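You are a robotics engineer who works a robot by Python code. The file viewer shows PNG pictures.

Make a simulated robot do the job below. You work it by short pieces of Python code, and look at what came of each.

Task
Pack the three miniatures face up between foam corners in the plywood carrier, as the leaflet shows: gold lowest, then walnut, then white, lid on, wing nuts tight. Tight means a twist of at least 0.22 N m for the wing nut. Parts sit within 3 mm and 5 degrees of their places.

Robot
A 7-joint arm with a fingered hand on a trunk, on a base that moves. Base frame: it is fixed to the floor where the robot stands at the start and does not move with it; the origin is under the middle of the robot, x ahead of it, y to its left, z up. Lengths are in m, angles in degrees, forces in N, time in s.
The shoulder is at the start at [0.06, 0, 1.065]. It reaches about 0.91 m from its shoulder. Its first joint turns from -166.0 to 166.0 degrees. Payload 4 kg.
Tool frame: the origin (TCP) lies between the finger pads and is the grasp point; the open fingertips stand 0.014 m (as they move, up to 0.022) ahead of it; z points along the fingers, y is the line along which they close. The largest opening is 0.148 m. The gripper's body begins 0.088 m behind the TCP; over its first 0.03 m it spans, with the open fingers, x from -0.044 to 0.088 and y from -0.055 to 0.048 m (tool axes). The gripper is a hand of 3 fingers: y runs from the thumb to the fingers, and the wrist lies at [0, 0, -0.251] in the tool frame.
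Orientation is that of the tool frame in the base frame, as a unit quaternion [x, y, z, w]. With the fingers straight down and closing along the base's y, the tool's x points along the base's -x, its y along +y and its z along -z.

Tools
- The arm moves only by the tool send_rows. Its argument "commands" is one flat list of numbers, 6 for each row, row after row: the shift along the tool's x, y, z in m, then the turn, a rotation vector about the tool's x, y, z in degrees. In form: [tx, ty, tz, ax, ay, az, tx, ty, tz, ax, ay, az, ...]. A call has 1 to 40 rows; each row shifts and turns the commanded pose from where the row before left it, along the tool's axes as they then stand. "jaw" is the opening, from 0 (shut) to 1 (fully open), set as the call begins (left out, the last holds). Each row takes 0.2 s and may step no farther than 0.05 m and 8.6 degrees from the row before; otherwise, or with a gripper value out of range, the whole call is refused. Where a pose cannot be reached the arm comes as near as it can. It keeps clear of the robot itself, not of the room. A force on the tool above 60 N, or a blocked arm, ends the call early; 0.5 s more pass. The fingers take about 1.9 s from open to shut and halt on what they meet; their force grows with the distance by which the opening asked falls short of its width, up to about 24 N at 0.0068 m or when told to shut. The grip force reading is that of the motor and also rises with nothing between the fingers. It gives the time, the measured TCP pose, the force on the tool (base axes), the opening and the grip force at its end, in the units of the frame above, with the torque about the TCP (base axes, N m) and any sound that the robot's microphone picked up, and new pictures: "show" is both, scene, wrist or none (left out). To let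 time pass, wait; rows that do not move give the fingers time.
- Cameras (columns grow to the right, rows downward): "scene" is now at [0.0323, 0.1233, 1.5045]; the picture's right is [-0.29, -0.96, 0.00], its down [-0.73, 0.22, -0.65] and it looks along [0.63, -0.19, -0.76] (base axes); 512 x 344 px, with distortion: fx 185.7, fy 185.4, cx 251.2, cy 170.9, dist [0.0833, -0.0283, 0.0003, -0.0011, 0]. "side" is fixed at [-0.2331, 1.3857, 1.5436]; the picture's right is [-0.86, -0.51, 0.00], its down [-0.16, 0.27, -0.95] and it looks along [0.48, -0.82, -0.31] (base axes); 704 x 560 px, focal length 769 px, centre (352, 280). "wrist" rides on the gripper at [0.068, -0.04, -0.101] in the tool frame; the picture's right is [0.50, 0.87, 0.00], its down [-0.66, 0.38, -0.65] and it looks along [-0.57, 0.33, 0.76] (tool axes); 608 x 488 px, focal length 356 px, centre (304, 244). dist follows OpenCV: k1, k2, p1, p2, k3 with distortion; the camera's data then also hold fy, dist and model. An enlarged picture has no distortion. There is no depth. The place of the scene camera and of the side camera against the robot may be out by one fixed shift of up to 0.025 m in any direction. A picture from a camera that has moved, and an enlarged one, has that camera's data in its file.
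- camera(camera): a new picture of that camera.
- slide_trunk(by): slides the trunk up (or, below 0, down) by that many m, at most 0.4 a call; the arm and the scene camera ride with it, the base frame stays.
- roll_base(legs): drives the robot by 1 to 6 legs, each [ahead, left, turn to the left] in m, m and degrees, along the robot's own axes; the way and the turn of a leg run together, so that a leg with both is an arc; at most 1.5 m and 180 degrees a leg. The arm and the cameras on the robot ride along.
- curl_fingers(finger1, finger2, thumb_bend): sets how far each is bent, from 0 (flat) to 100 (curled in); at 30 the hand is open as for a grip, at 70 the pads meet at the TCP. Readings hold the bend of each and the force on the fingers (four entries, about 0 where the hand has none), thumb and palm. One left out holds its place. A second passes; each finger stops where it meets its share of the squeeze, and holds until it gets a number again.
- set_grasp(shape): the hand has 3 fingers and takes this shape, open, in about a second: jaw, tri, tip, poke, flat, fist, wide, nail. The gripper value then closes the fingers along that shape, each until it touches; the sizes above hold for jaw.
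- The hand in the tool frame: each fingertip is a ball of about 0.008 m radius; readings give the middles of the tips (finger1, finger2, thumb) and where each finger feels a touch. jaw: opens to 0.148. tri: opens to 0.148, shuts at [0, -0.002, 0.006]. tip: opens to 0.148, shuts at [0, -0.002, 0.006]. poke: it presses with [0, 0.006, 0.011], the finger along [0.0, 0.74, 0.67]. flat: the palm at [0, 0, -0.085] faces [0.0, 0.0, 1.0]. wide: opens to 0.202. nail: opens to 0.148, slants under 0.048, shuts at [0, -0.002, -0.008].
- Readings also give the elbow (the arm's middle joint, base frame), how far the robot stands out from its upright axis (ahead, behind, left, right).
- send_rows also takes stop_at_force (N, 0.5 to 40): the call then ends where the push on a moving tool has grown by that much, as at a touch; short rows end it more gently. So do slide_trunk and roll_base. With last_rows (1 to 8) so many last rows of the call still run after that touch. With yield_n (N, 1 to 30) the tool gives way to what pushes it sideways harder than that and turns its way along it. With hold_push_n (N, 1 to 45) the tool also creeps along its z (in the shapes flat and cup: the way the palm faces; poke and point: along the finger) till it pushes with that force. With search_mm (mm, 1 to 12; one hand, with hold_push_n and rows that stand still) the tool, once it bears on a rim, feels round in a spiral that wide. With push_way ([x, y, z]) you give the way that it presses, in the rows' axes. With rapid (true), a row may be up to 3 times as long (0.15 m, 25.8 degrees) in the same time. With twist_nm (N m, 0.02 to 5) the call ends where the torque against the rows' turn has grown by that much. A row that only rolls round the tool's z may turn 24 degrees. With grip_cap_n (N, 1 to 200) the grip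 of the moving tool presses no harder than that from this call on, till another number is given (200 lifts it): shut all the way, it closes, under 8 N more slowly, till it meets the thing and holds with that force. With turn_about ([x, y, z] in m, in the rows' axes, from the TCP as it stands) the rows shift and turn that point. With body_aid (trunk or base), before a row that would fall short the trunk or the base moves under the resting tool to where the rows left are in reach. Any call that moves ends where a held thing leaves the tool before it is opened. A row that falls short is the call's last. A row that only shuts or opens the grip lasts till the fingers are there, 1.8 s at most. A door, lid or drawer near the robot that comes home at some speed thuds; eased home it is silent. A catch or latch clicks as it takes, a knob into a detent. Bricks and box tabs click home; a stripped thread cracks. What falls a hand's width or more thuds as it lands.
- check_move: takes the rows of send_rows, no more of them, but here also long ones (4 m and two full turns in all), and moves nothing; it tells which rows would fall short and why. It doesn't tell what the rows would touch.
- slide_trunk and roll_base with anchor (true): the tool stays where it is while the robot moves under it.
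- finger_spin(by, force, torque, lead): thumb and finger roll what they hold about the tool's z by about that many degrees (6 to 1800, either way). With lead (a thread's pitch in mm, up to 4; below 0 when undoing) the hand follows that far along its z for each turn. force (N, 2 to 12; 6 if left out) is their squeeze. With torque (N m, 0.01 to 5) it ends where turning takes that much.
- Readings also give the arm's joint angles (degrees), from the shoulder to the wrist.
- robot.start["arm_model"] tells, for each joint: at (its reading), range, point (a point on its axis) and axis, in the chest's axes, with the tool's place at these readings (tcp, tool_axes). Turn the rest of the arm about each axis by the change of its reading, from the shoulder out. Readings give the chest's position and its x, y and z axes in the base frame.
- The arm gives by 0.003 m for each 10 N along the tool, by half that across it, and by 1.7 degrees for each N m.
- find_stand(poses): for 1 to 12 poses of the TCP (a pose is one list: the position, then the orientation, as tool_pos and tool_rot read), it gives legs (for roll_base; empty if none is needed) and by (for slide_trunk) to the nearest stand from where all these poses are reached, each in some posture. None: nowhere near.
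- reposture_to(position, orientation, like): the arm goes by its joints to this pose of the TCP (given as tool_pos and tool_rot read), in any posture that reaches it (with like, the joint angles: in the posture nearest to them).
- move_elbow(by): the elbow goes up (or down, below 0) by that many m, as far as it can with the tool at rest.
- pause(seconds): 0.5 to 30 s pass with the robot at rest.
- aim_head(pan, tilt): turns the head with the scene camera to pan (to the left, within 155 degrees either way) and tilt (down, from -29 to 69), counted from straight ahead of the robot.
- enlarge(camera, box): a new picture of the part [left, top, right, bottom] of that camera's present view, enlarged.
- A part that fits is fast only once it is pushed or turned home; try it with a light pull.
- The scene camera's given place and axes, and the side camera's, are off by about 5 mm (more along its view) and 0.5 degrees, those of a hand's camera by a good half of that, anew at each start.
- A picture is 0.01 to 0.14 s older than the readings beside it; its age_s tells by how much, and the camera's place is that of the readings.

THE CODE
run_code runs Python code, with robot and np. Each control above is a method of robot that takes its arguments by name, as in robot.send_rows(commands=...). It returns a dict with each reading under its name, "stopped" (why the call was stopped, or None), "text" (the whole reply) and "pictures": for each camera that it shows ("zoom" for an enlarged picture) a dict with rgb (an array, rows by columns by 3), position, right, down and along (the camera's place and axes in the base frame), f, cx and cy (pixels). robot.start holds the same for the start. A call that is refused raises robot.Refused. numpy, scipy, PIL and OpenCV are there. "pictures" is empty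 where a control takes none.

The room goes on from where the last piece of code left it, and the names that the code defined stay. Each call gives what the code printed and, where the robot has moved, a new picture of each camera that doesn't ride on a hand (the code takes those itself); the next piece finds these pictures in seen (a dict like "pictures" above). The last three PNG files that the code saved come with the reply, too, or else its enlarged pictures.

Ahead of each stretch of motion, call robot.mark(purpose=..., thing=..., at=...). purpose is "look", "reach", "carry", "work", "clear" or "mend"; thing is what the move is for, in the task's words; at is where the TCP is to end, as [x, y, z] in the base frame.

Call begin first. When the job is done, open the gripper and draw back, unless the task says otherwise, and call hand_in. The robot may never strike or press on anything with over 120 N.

Request:
begin()

```text
The code runs in /workdir/runs/start0.
time_s: 0.0
tool_pos: [0.2826, -0.1575, 1.2218]
tool_rot: [0.0, 1.0, 0.0, 0.0]
ft_force: [-0.2, -0.3, -1.4]
wrist_torque: [0.0, -0.03, 0.0]
finger_gap: 0.1479
gripper_force: 0.0
shape: jaw
bend: [30.0, 30.0, 30.0]
finger forces: [0.0, 0.0, 0.1, 0.0, 0.1, 0.1]
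fingertips: [[0.0706, 0.0403, 0.0061], [-0.0704, 0.041, 0.0052], [0.0002, -0.0821, 0.0051]]
joint angles: [21.6, -14.1, -10.3, 97.6, -2.5, 96.2, -121.9]
elbow: [0.0146, 0.012, 1.3972]
trunk travel left (down, up): [-0.5, 0.09]
robot x, y, heading: [0.0027, 0.0021, -0.1]
stands out: [0.366, 0.285, 0.319, 0.261]
chest position: [0.0004, 0.0005, 1.0647]
chest axes: [[1.0, 0.0, 0.0], [0.0, 1.0, 0.0], [0.0, 0.0, 1.0]]
head pan, tilt: [-16.7, 49.2]
at 0 s; pictures: scene, side
```

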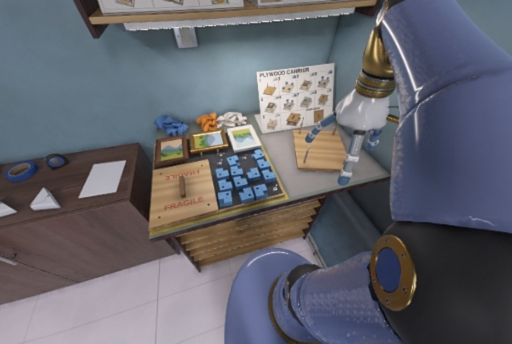

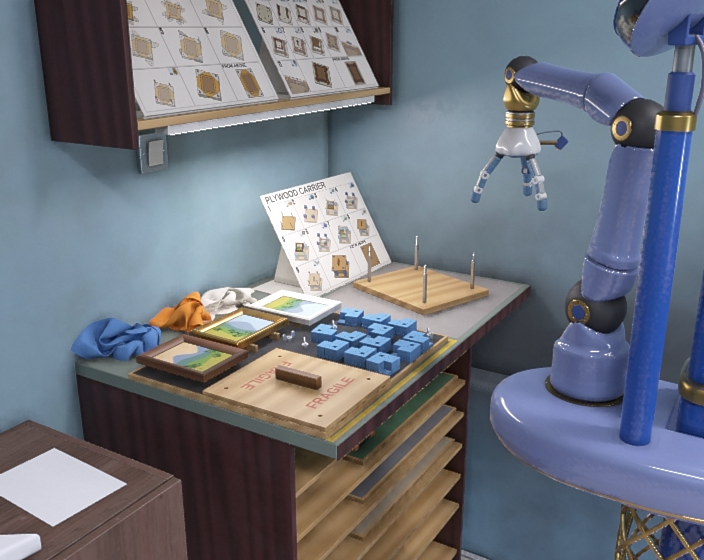

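```python
from PIL import Image
import os
def save(p,name):
    Image.fromarray(np.asarray(p['rgb']).astype(np.uint8)).save(name)
print(robot.start.keys())
print({k:(v if k!='rgb' else v.shape) for k,v in robot.start['pictures']['scene'].items()})
print(robot.start['arm_model'])
r=robot.enlarge(camera='scene',box=[250,58,342,138]); save(r['pictures']['zoom'],'a.png')
print({k:(v if k!='rgb' else v.shape) for k,v in r['pictures']['zoom'].items()})
r=robot.enlarge(camera='side',box=[255,165,395,300]); save(r['pictures']['zoom'],'b.png')
r=robot.enlarge(camera='scene',box=[140,110,300,240]); save(r['pictures']['zoom'],'c.png')
print(r['text'])
```

```text
dict_keys(['stopped', 'text', 'time_s', 'tool_pos', 'tool_rot', 'ft_force', 'wrist_torque', 'finger_gap', 'gripper_force', 'shape', 'bend', 'finger forces', 'fingertips', 'joint angles', 'elbow', 'trunk travel left (down, up)', 'robot x, y, heading', 'stands out', 'chest position', 'chest axes', 'head pan, tilt', 'pictures', 'arm_model'])
{'position': array([0.0323, 0.1233, 1.5045]), 'right': array([-0.2868, -0.958 ,  0.    ]), 'down': array([-0.7251,  0.2171, -0.6536]), 'along': array([ 0.6261, -0.1875, -0.7569]), 'f': 185.7, 'cx': 251.2, 'cy': 170.9, 'fy': 185.4, 'dist': array([ 0.0833, -0.0283,  0.0003, -0.0011,  0.    ]), 'model': 'radial', 'age_s': 0.029, 'rgb': (344, 512, 3)}
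{'at': [21.65, -14.05, -10.26, 97.62, -2.49, 96.2, -121.88], 'range': [[-164.0, 164.0], [-84.0, 118.0], [-147.0, 147.0], [2.0, 147.0], [-164.0, 164.0], [-115.0, 115.0], [-172.0, 172.0]], 'point': [[0.06, 0.0, -0.1617], [0.06, 0.0, 0.0002], [0.0372, 0.009, 0.0982], [0.0141, 0.0112, 0.3354], [0.0972, -0.0424, 0.3829], [0.2829, -0.1579, 0.4066], [0.2829, -0.1579, 0.3366]], 'axis': [[0.0, 0.0, -1.0], [0.3689, 0.9295, 0.0], [-0.2256, 0.0895, 0.9701], [0.5237, 0.8508, 0.0433], [0.8442, -0.5251, 0.108], [0.5282, 0.8491, 0.0001], [0.0, 0.0001, -1.0]], 'slides': [False, False, False, False, False, False, False], 'tcp': [0.2829, -0.1579, 0.156], 'tool_axes': [[-1.0, 0.0, 0.0], [0.0, 1.0, 0.0001], [0.0, 0.0001, -1.0]]}
{'position': array([0.0323, 0.1233, 1.5045]), 'right': array([-0.2868, -0.958 ,  0.    ]), 'down': array([-0.7251,  0.2171, -0.6536]), 'along': array([ 0.6261, -0.1875, -0.7569]), 'f': 823.3, 'cx': 60.8, 'cy': 489.0, 'age_s': 0.029, 'rgb': (346, 512, 3)}
2.69 times; it has an f, cx and cy of its own
at 0 s; pictures: a.png, b.png, c.png
```

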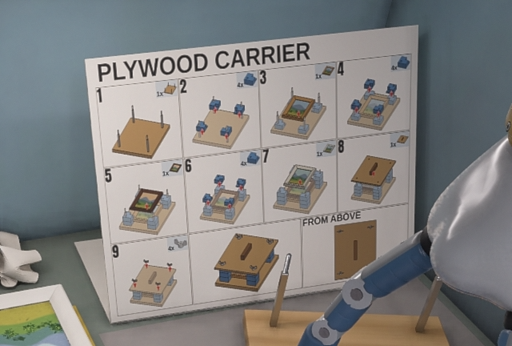

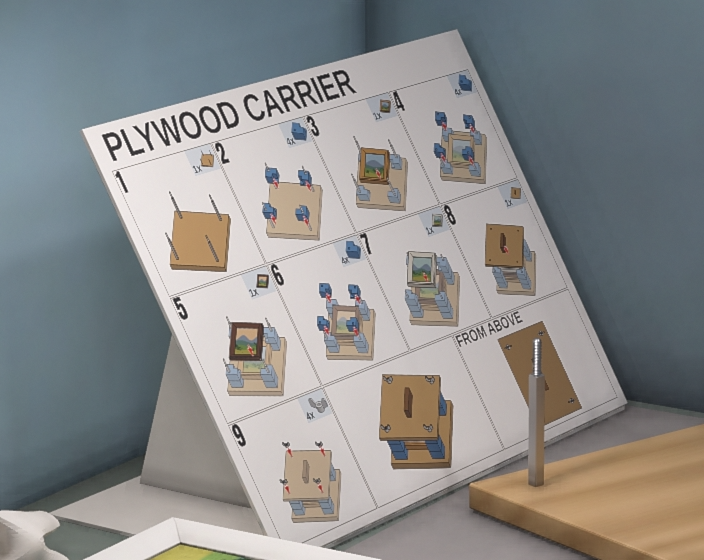

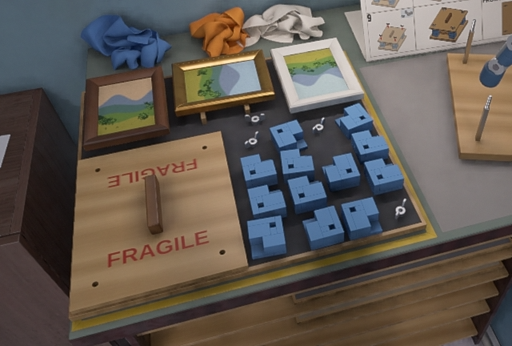

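```python
def zoom(cam,box,name,up=1):
    r=robot.enlarge(camera=cam,box=box); p=r['pictures']['zoom']
    im=Image.fromarray(np.asarray(p['rgb']).astype(np.uint8))
    if up!=1: im=im.resize((int(im.width*up),int(im.height*up)),Image.LANCZOS)
    im.save(name); return p
z1=zoom('scene',[205,145,290,212],'a.png',2)
z2=zoom('side',[300,295,440,385],'b.png',1.5)
z3=zoom('side',[290,180,375,250],'c.png',1.5)
```

```text
at 0 s; pictures: a.png, b.png, c.png
```

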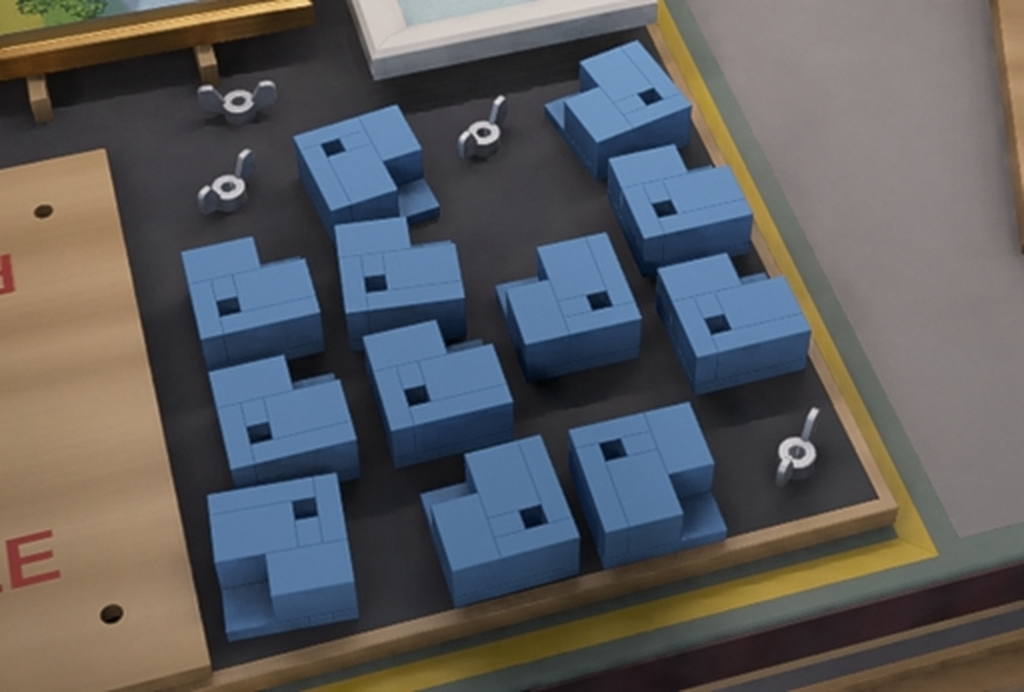

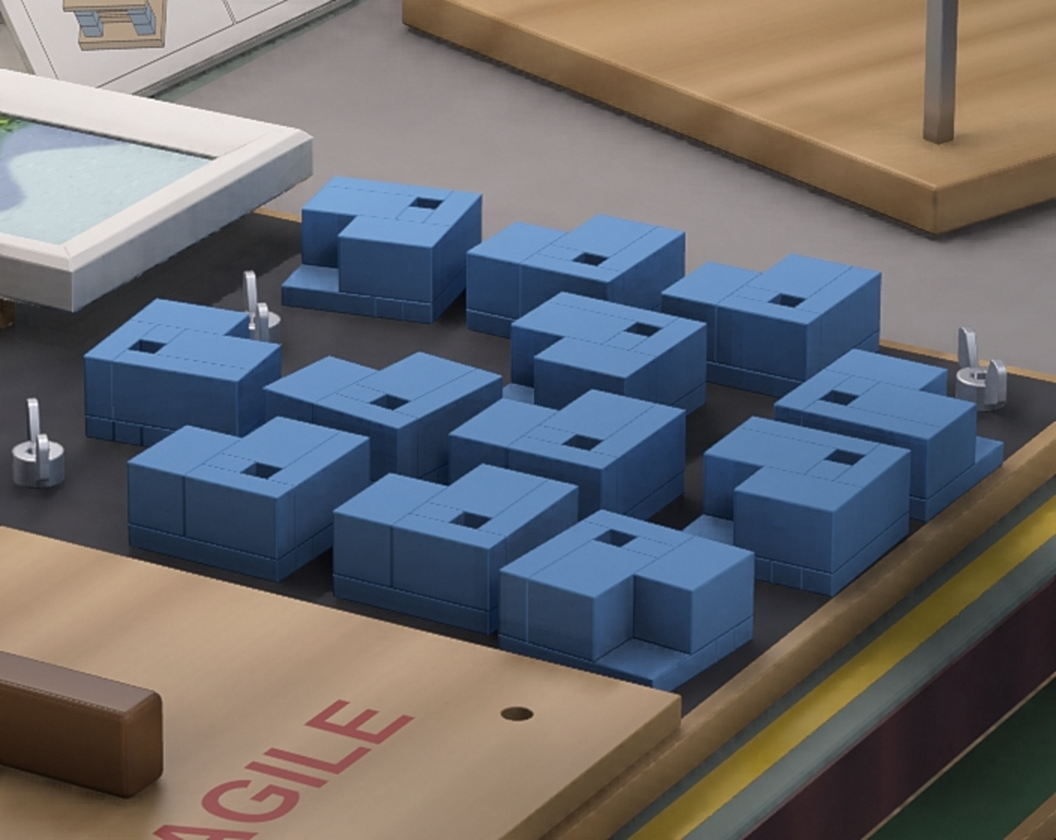

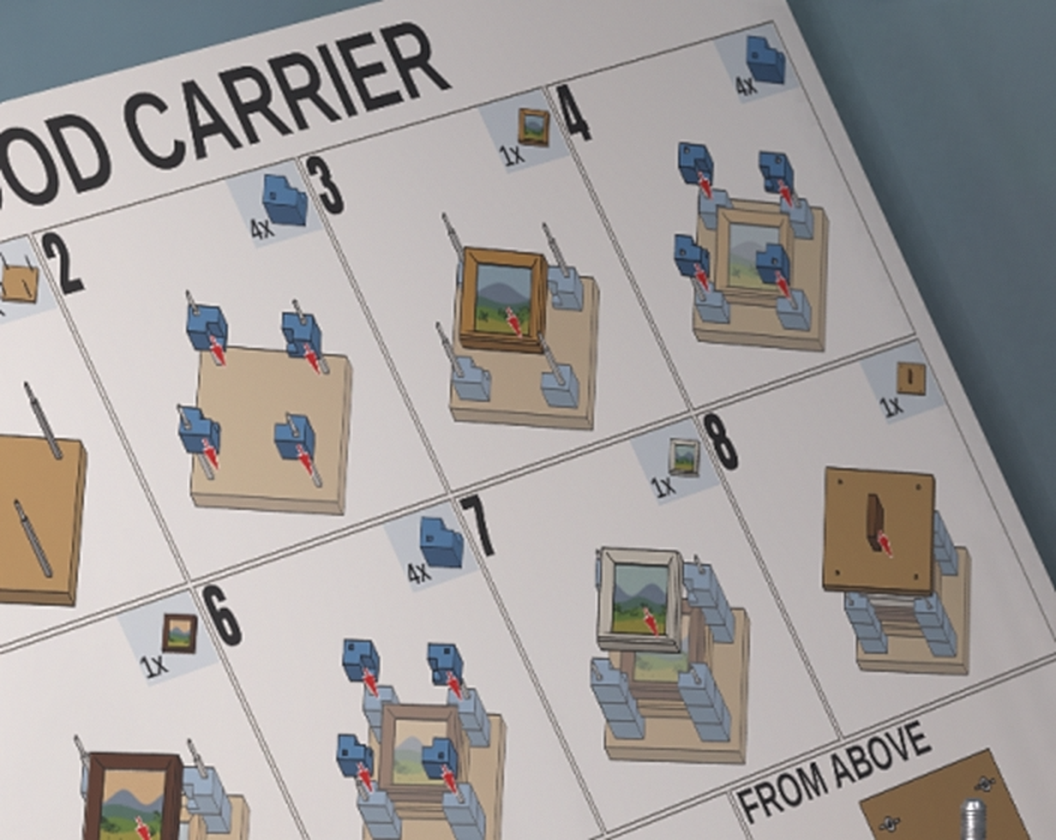

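```python
z4=zoom('side',[345,225,500,325],'a.png',1.5)
z5=zoom('scene',[280,105,365,185],'b.png',2)
z6=zoom('side',[130,280,350,400],'c.png',1.5)
```

```text
at 0 s; pictures: a.png, b.png, c.png
```

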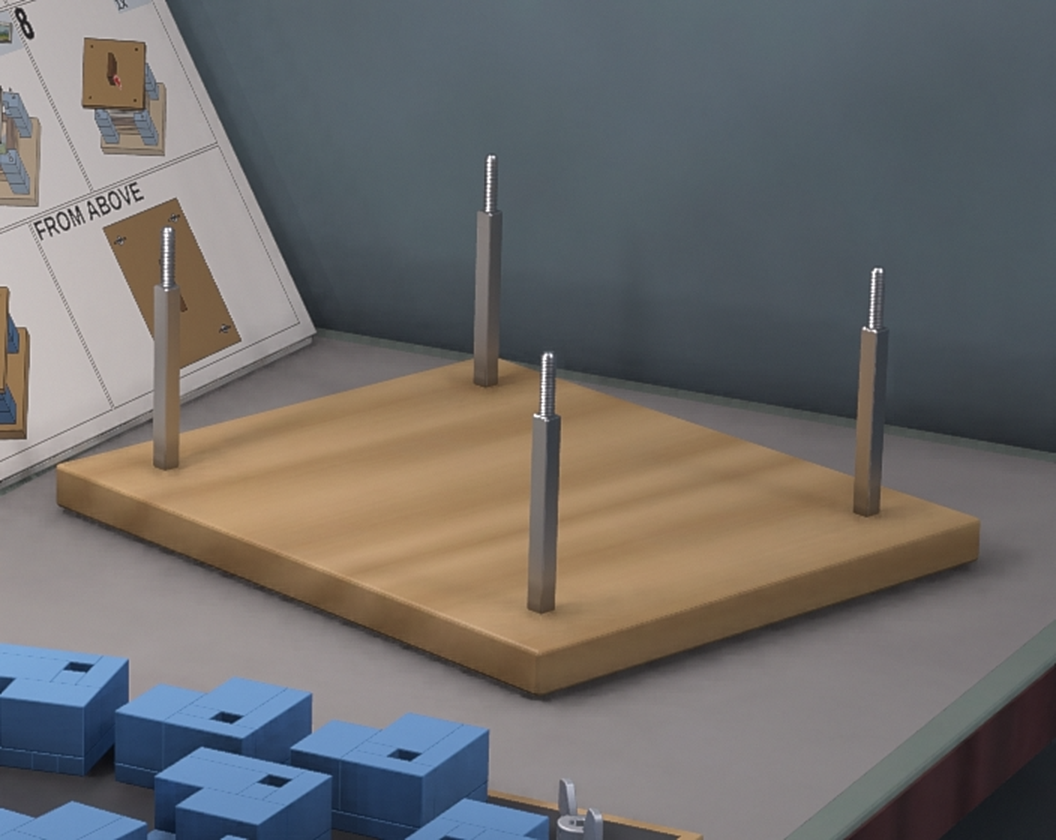

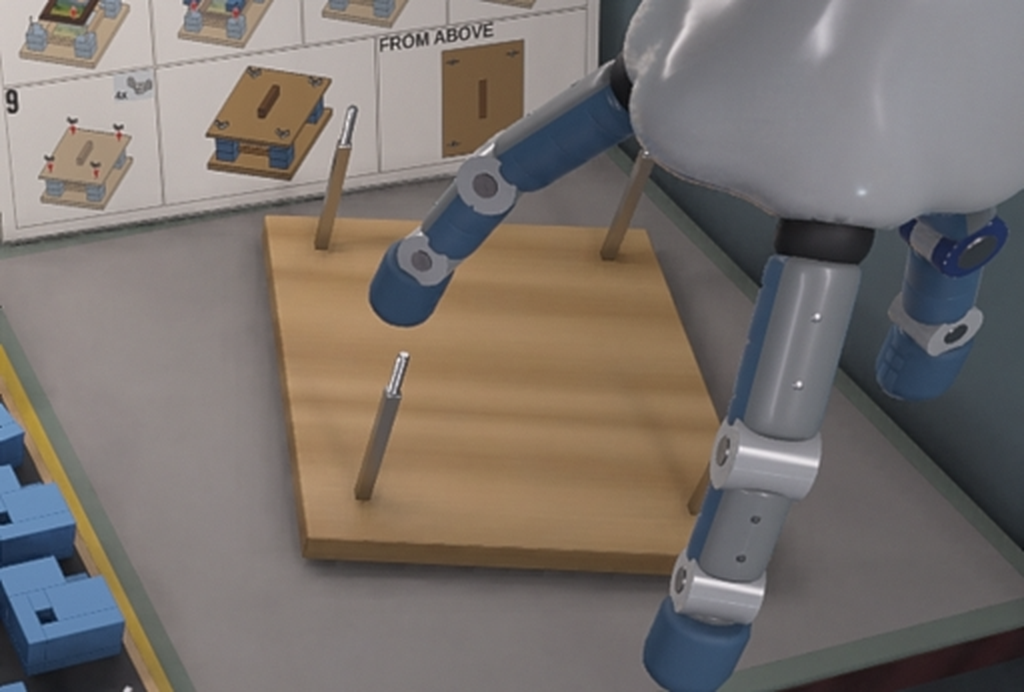

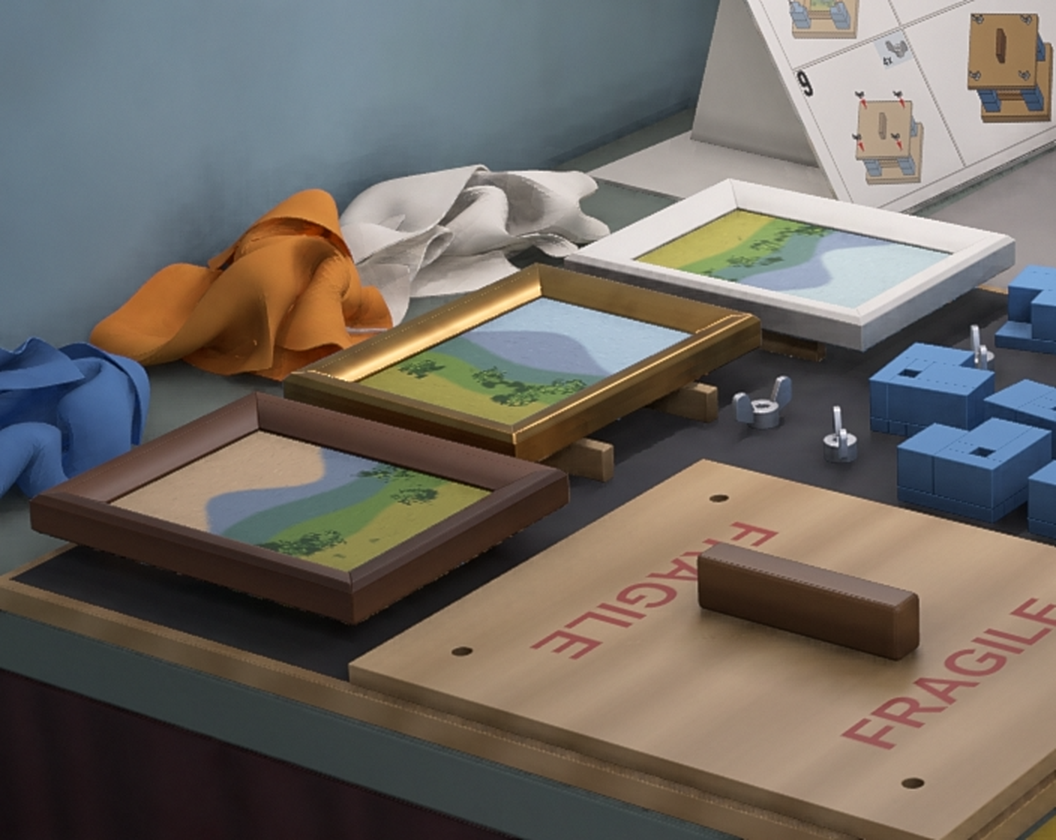

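```python
z7=zoom('side',[290,225,395,300],'a.png',1.5)
z8=zoom('scene',[148,115,268,175],'b.png',2)
z9=zoom('scene',[140,150,230,240],'c.png',2)
```

```text
at 0 s; pictures: a.png, b.png, c.png
```

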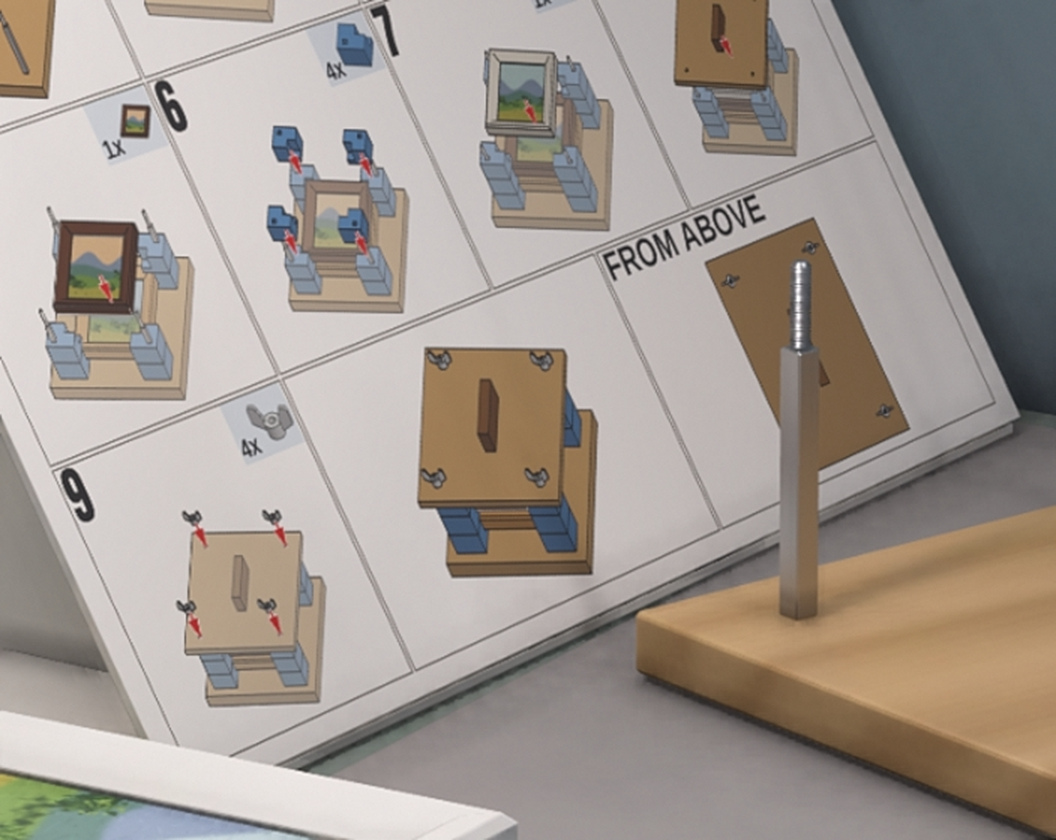

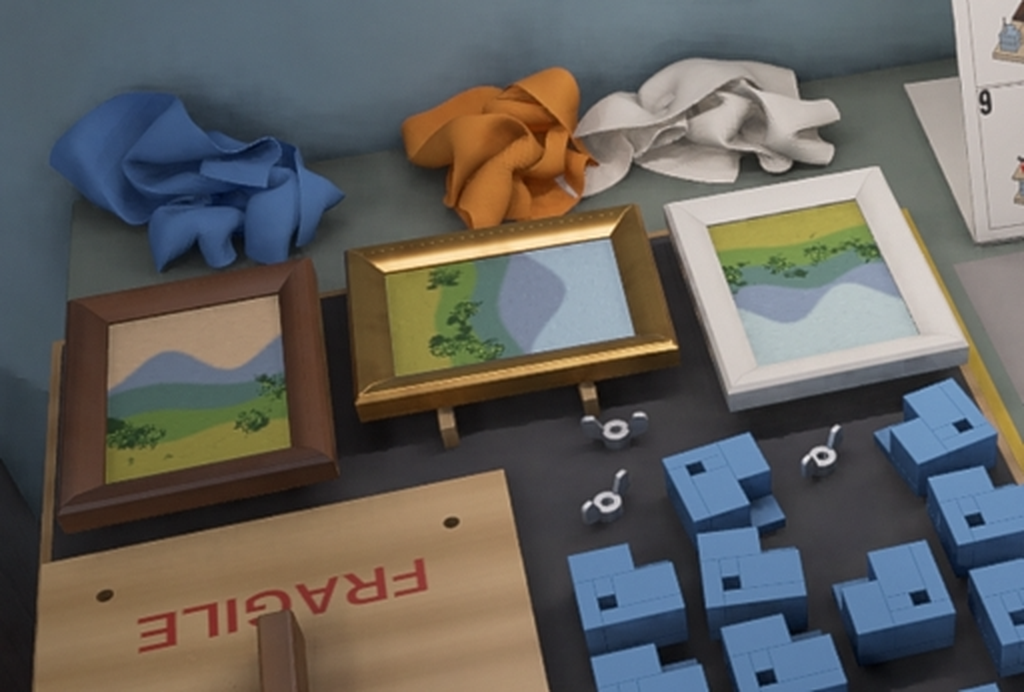

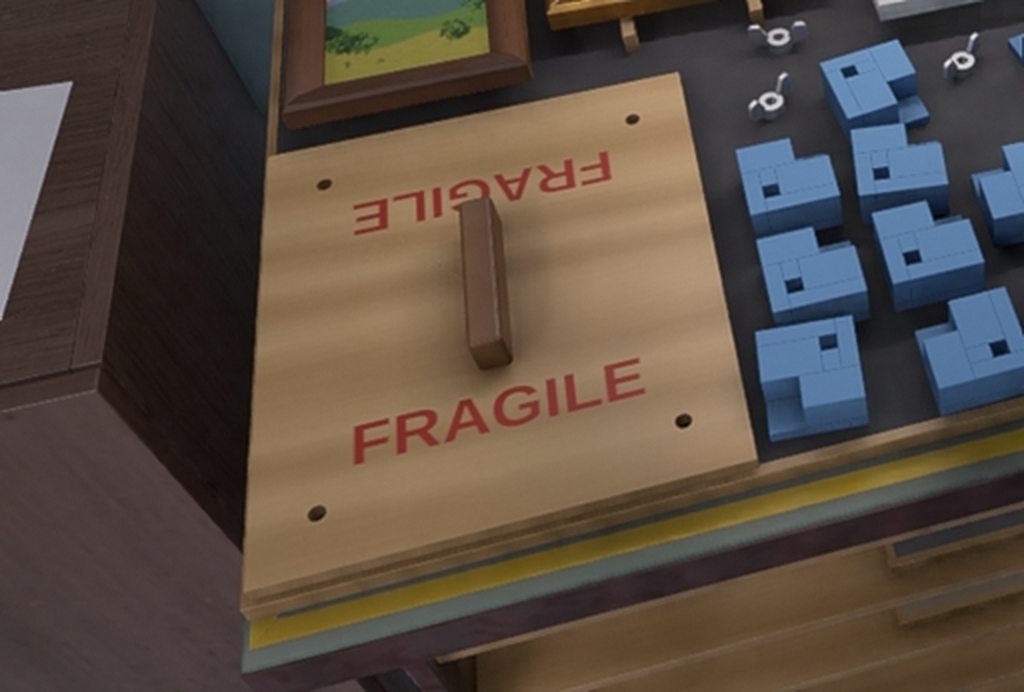

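```python
import cv2
from scipy.spatial.transform import Rotation as Rot
from scipy.optimize import least_squares
np.set_printoptions(precision=4,suppress=True,linewidth=160)
def ray(p,uv,up=1):
    u=(uv[0]+0.5)/up-0.5; v=(uv[1]+0.5)/up-0.5
    d=p['along']+p['right']*(u-p['cx'])/p['f']+p['down']*(v-p['cy'])/p.get('fy',p['f'])
    return np.array(p['position']),d/np.linalg.norm(d)
def tri(rays):
    A=np.zeros((3,3));b=np.zeros(3)
    for o,d in rays:
        M=np.eye(3)-np.outer(d,d);A+=M;b+=M@o
    X=np.linalg.solve(A,b)
    return X,[np.linalg.norm(np.cross(X-o,d)) for o,d in rays]
def onz(r,z):
    o,d=r; return o+d*(z-o[2])/d[2]
pairs={
'postNL_base':((z5,(363,497),2),(z4,(541,610),1.5)),
'postNL_top':((z5,(404,354),2),(z4,(548,353),1.5)),
'postFL_base':((z5,(322,248),2),(z4,(166,467),1.5)),
'postFL_top':((z5,(353,107),2),(z4,(168,229),1.5)),
'postFR_base':((z5,(608,258),2),(z4,(486,384),1.5)),
'boardNL':((z5,(305,541),2),(z4,(540,655),1.5)),
'boardFL':((z5,(265,217),2),(z4,(57,466),1.5)),
'h_a':((z1,(305,508),2),(z2,(615,538),1.5)),
'h_b':((z1,(259,432),2),(z2,(470,520),1.5)),
'h_c':((z1,(228,305),2),(z2,(261,470),1.5)),
'h_d':((z1,(333,147),2),(z2,(146,346),1.5)),
'h_e':((z1,(650,96),2),(z2,(426,203),1.5)),
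'h_f':((z1,(716,323),2),(z2,(787,300),1.5)),
'h_g':((z1,(611,449),2),(z2,(838,397),1.5)),
'lid1':((z9,(632,119),2),(z6,(719,498),1.5)),
'lid2':((z9,(324,184),2),(z6,(462,651),1.5)),
'lid3':((z9,(317,513),2),(z6,(912,783),1.5)),
'lid4':((z9,(684,421),2),(z2,(516,713),1.5)),
'gold1':((z8,(386,274),2),(z6,(357,382),1.5)),
'gold2':((z8,(633,338),2),(z6,(690,332),1.5)),
}
for k,(a,b) in pairs.items():
    X,e=tri([ray(*a),ray(*b)]);print(k,X,np.round(e,4))
r=robot.camera(camera='wrist');w0=r['pictures']['wrist'];save(w0,'a.png')
print({k:(v if k!='rgb' else v.shape) for k,v in w0.items()})
print(r['text'])
```

```text
postNL_base [ 0.5349 -0.2804  0.8791] [0.0054 0.0054]
postNL_top [ 0.5361 -0.2801  0.9787] [0.0047 0.0047]
postFL_base [ 0.7372 -0.3566  0.8776] [0.0062 0.0062]
postFL_top [ 0.7379 -0.3559  0.9773] [0.0052 0.0052]
postFR_base [ 0.6744 -0.519   0.8795] [0.0055 0.0055]
boardNL [ 0.5145 -0.2365  0.8794] [0.0052 0.0052]
boardFL [ 0.7763 -0.3364  0.8773] [0.006 0.006]
h_a [0.4538 0.0963 0.8958] [0.0051 0.0051]
h_b [0.494  0.1062 0.8957] [0.0052 0.0052]
h_c [0.562  0.1061 0.8954] [0.0053 0.0053]
h_d [0.6403 0.0444 0.8949] [0.0058 0.0058]
h_e [ 0.6294 -0.1013  0.8957] [0.0054 0.0054]
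h_f [ 0.4929 -0.0838  0.8971] [0.0047 0.0047]
h_g [ 0.4453 -0.0231  0.8971] [0.0049 0.0049]
lid1 [0.656  0.1747 0.8774] [0.0059 0.0059]
lid2 [0.6567 0.3501 0.8768] [0.0062 0.0062]
lid3 [0.441  0.3501 0.8775] [0.0056 0.0056]
lid4 [0.4403 0.1746 0.8784] [0.0055 0.0055]
gold1 [0.8527 0.1862 0.8948] [0.0066 0.0066]
gold2 [0.7563 0.0562 0.8942] [0.008 0.008]
{'position': array([ 0.2139, -0.197 ,  1.3231]), 'right': array([-0.5017,  0.865 ,  0.0003]), 'down': array([0.6546, 0.3794, 0.6538]), 'along': array([ 0.5655,  0.3282, -0.7566]), 'f': 356.3, 'cx': 304.0, 'cy': 244.0, 'age_s': 0.029, 'rgb': (488, 608, 3)}
taken
at 0 s; pictures: a.png
```

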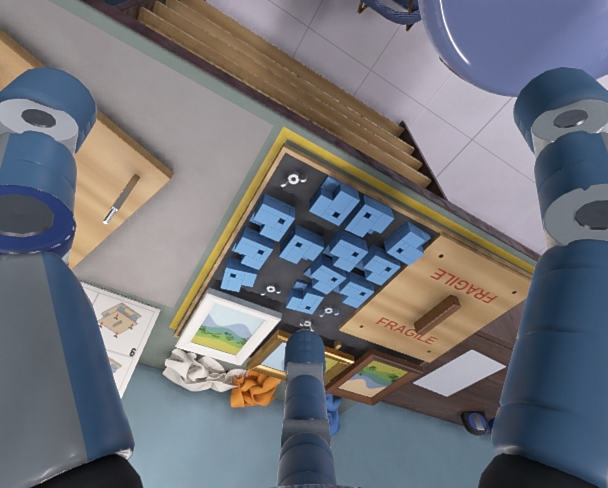

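```python
wz1=zoom('wrist',[210,160,350,330],'a.png',1.5)
wz2=zoom('wrist',[290,165,440,335],'b.png',1.5)
zh=zoom('side',[455,100,575,220],'c.png',1.5)
for p in (wz1,wz2,zh): print(p['f'],p['cx'],p['cy'],p['rgb'].shape)
```

```text
1022.9 372.9 241.1 (488, 608, 3)
1022.9 128.9 226.8 (488, 608, 3)
3590.0 -408.7 840.0 (560, 704, 3)
at 0 s; pictures: a.png, b.png, c.png
```

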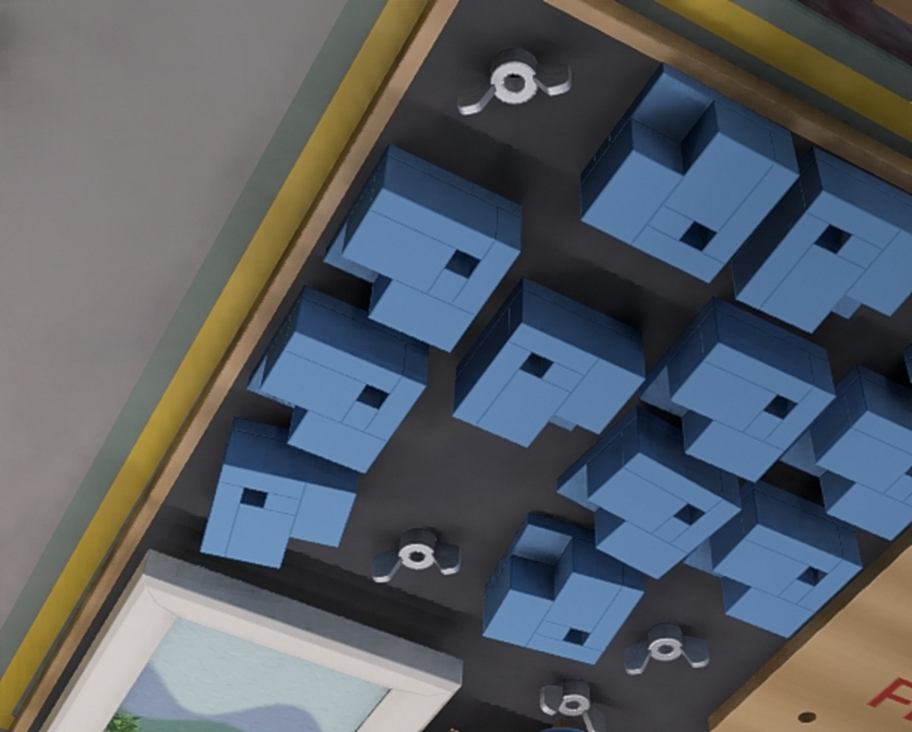

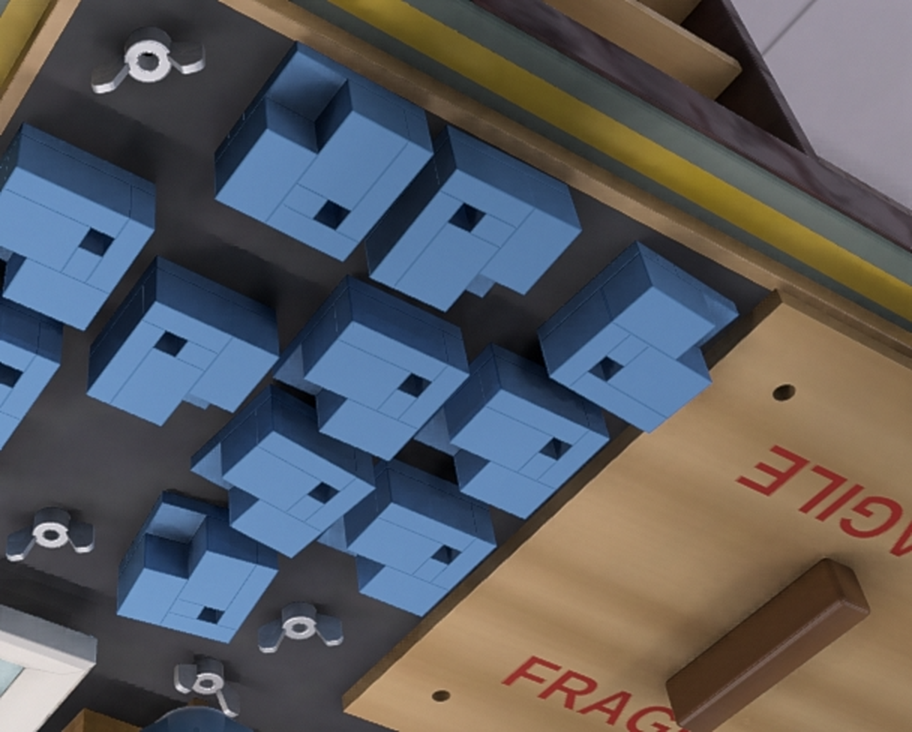

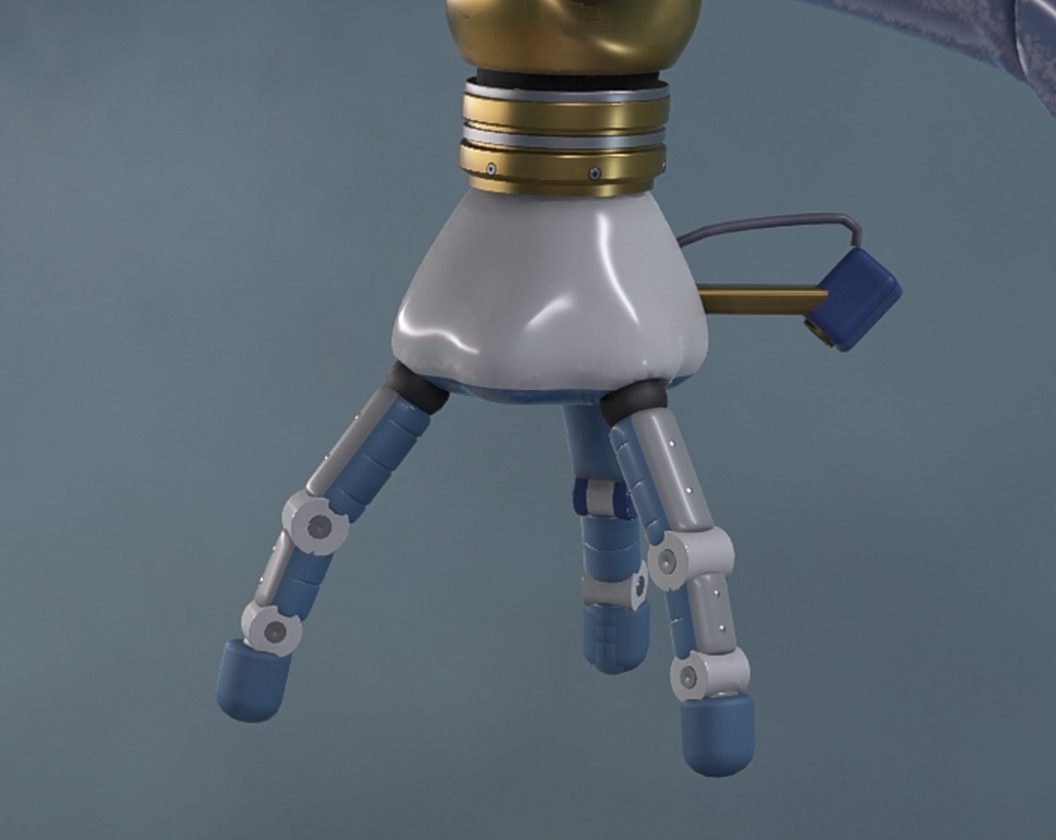

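```python
def proj(p,X,up=1):
    X=np.atleast_2d(X)-p['position']
    z=X@p['along'];u=X@p['right']/z*p['f']+p['cx'];v=X@p['down']/z*p.get('fy',p['f'])+p['cy']
    return np.stack([(u+0.5)*up-0.5,(v+0.5)*up-0.5],1)
def holec(p,uv,up,rad=9):
    g=np.asarray(p['rgb']).astype(float).sum(2)/3
    K=4
    u=(uv[0]+0.5)/up-0.5; v=(uv[1]+0.5)/up-0.5
    x0,y0=int(u-rad-2),int(v-rad-2);n=int(2*rad+5)
    c=cv2.resize(g[y0:y0+n,x0:x0+n],None,fx=K,fy=K,interpolation=cv2.INTER_CUBIC)
    bg=np.percentile(c,70);ci=(int((v-y0+.5)*K),int((u-x0+.5)*K))
    lo=c[ci[0]-6:ci[0]+7,ci[1]-6:ci[1]+7].min()
    m=(c<bg-0.4*(bg-lo)).astype(np.uint8)
    n_,lab=cv2.connectedComponents(m);l=lab[ci]
    if l==0: return np.array([u,v])
    ys,xs=np.nonzero(lab==l)
    return np.array([x0+(xs.mean()+.5)/K-.5,y0+(ys.mean()+.5)/K-.5])
# names: foam by position
F={ # scene z1 (x2), side z2 (x1.5), wrist
'A':((305,508),(615,538),(wz2,(605,369))),
'B':((259,432),(470,520),(wz2,(554,448))),
'C':((228,305),(261,470),(wz2,(445,554))),
'D':((533,517),(843,457),(wz2,(467,216))),
'E':((415,395),(582,442),(wz2,(414,384))),
'F':((375,283),(388,402),(wz2,(321,492))),
'G':((333,147),(146,346),(wz2,(210,615))),
'H':((611,449),(838,397),(wz2,(332,214))),
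'I':((598,300),(643,329),(wz1,(536,366))),
'J':((716,323),(787,300),(wz1,(461,263))),
'K':((664,208),(590,259),(wz1,(372,396))),
'L':((650,96),(426,203),(wz1,(254,497))),
}
obs=[] # (name,cam,pic,uv)
for k,(a,b,(w,c)) in F.items():
    obs+= [(k,'scene',z1,holec(z1,a,2)),(k,'side',z2,holec(z2,b,1.5,15)),(k,'wrist',w,holec(w,c,1.5,13))]
for k,(a,b) in pairs.items():
    if k.startswith('h_') or k.startswith('gold'): continue
    for cam,(p,uv,up) in zip(('scene','side'),(a,b)):
        obs.append((k,cam,p,(np.array(uv)+.5)/up-.5))
obs+=[('lid4','wrist',wz2,holec(wz2,(784,392),1.5)),('lid1','wrist',wz2,holec(wz2,(441,695),1.5))]
names=sorted(set(o[0] for o in obs))
def adj(p,c):
    R=Rot.from_rotvec(c[3:]).as_matrix();q=dict(p)
    q['position']=p['position']+c[:3]
    for k in('right','down','along'): q[k]=R@p[k]
    return q
X0=np.array([tri([ray(o[2],o[3]) for o in obs if o[0]==n])[0] for n in names])
cams=['scene','side','wrist']
def res(x):
    C=dict(zip(cams,x[:18].reshape(3,6)));X=dict(zip(names,x[18:].reshape(-1,3)))
    r=[(proj(adj(p,C[c]),X[n])[0]-uv)/0.6 for n,c,p,uv in obs]
    for c in cams:
        s=(0.003,0.005) if c=='wrist' else (0.015,0.009)
        r+= [C[c][:3]/s[0],C[c][3:]/s[1]]
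    zs=np.array([X[k][2] for k in F]);r.append((zs-zs.mean())/0.0002)
    zs=np.array([X[k][2] for k in names if k[:3]=='lid']);r.append((zs-zs.mean())/0.0002)
    zs=np.array([X[k][2] for k in names if k[-4:]=='base' or k[:5]=='board']);r.append((zs-zs.mean())/0.0004)
    return np.concatenate(r)
s=least_squares(res,np.r_[np.zeros(18),X0.ravel()],x_scale=0.001)
C=dict(zip(cams,s.x[:18].reshape(3,6)));X=dict(zip(names,s.x[18:].reshape(-1,3)))
print(np.sqrt(np.mean(s.fun**2)));print(C)
for n in names:print(n,X[n])
def top(p,z,x0,x1,y0,y1,s=4000):
    # picture: up=+x, left=+y
    H=int((x1-x0)*s);W=int((y1-y0)*s)
    xx=x1-(np.arange(H)+.5)/s;yy=y1-(np.arange(W)+.5)/s
    P=np.stack([np.repeat(xx,W),np.tile(yy,H),np.full(H*W,z)],1)
    uv=proj(p,P).reshape(H,W,2).astype(np.float32)
    return cv2.remap(np.asarray(p['rgb']).astype(np.uint8),uv[...,0],uv[...,1],cv2.INTER_CUBIC)
zt=np.mean([X[k][2] for k in F])
Image.fromarray(top(adj(z1,C['scene']),zt,0.39,0.70,-0.15,0.15,3300)).save('a.png')
```

```text
0.278877787840516
{'scene': array([-0.0003,  0.009 ,  0.0217,  0.0023, -0.0097,  0.0007]), 'side': array([-0.0018, -0.0083,  0.0194,  0.0015, -0.0005,  0.0023]), 'wrist': array([ 0.0001, -0.    , -0.0016,  0.002 , -0.0005, -0.0015])}
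A [0.4513 0.1067 0.9242]
B [0.491  0.1164 0.9242]
C [0.5582 0.1163 0.9242]
D [0.4227 0.0254 0.9242]
E [0.4909 0.0534 0.9242]
F [0.5528 0.0556 0.9242]
G [0.6358 0.0554 0.9242]
H [ 0.4435 -0.0126  0.9242]
I [ 0.5169 -0.0304  0.9242]
J [ 0.4909 -0.0727  0.9242]
K [ 0.5581 -0.0728  0.9242]
L [ 0.6258 -0.0893  0.9242]
boardFL [ 0.772  -0.322   0.9061]
boardNL [ 0.5132 -0.2243  0.9063]
lid1 [0.6513 0.1842 0.9071]
lid2 [0.6515 0.3577 0.9071]
lid3 [0.4382 0.3578 0.9071]
lid4 [0.438  0.1842 0.9071]
postFL_base [ 0.7338 -0.3424  0.9062]
postFL_top [ 0.7335 -0.342   1.0046]
postFR_base [ 0.6729 -0.5052  0.9063]
postNL_base [ 0.5335 -0.2676  0.9062]
postNL_top [ 0.5339 -0.2674  1.0049]
at 0 s; pictures: a.png
```

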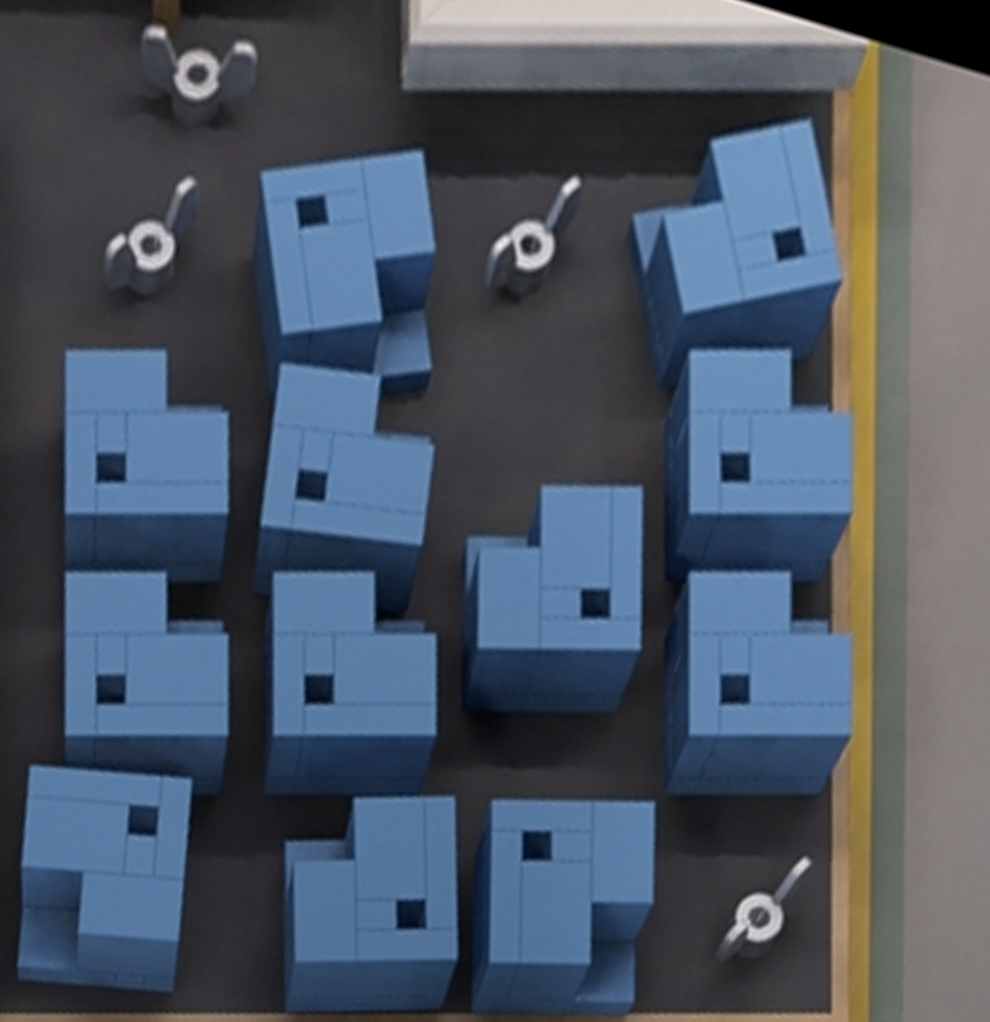

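```python
S0=adj(robot.start['pictures']['side'],C['side'])
zs=zoom('side',[300,280,704,560],'a.png',1.5)
zw=zoom('wrist',[280,0,608,200],'b.png',1.5)
zc=zoom('scene',[130,60,420,340],'c.png',2)
print(zs['f'],zw['f'],zc['f'])
```

```text
1340.6 660.5 237.8
at 0 s; pictures: a.png, b.png, c.png
```

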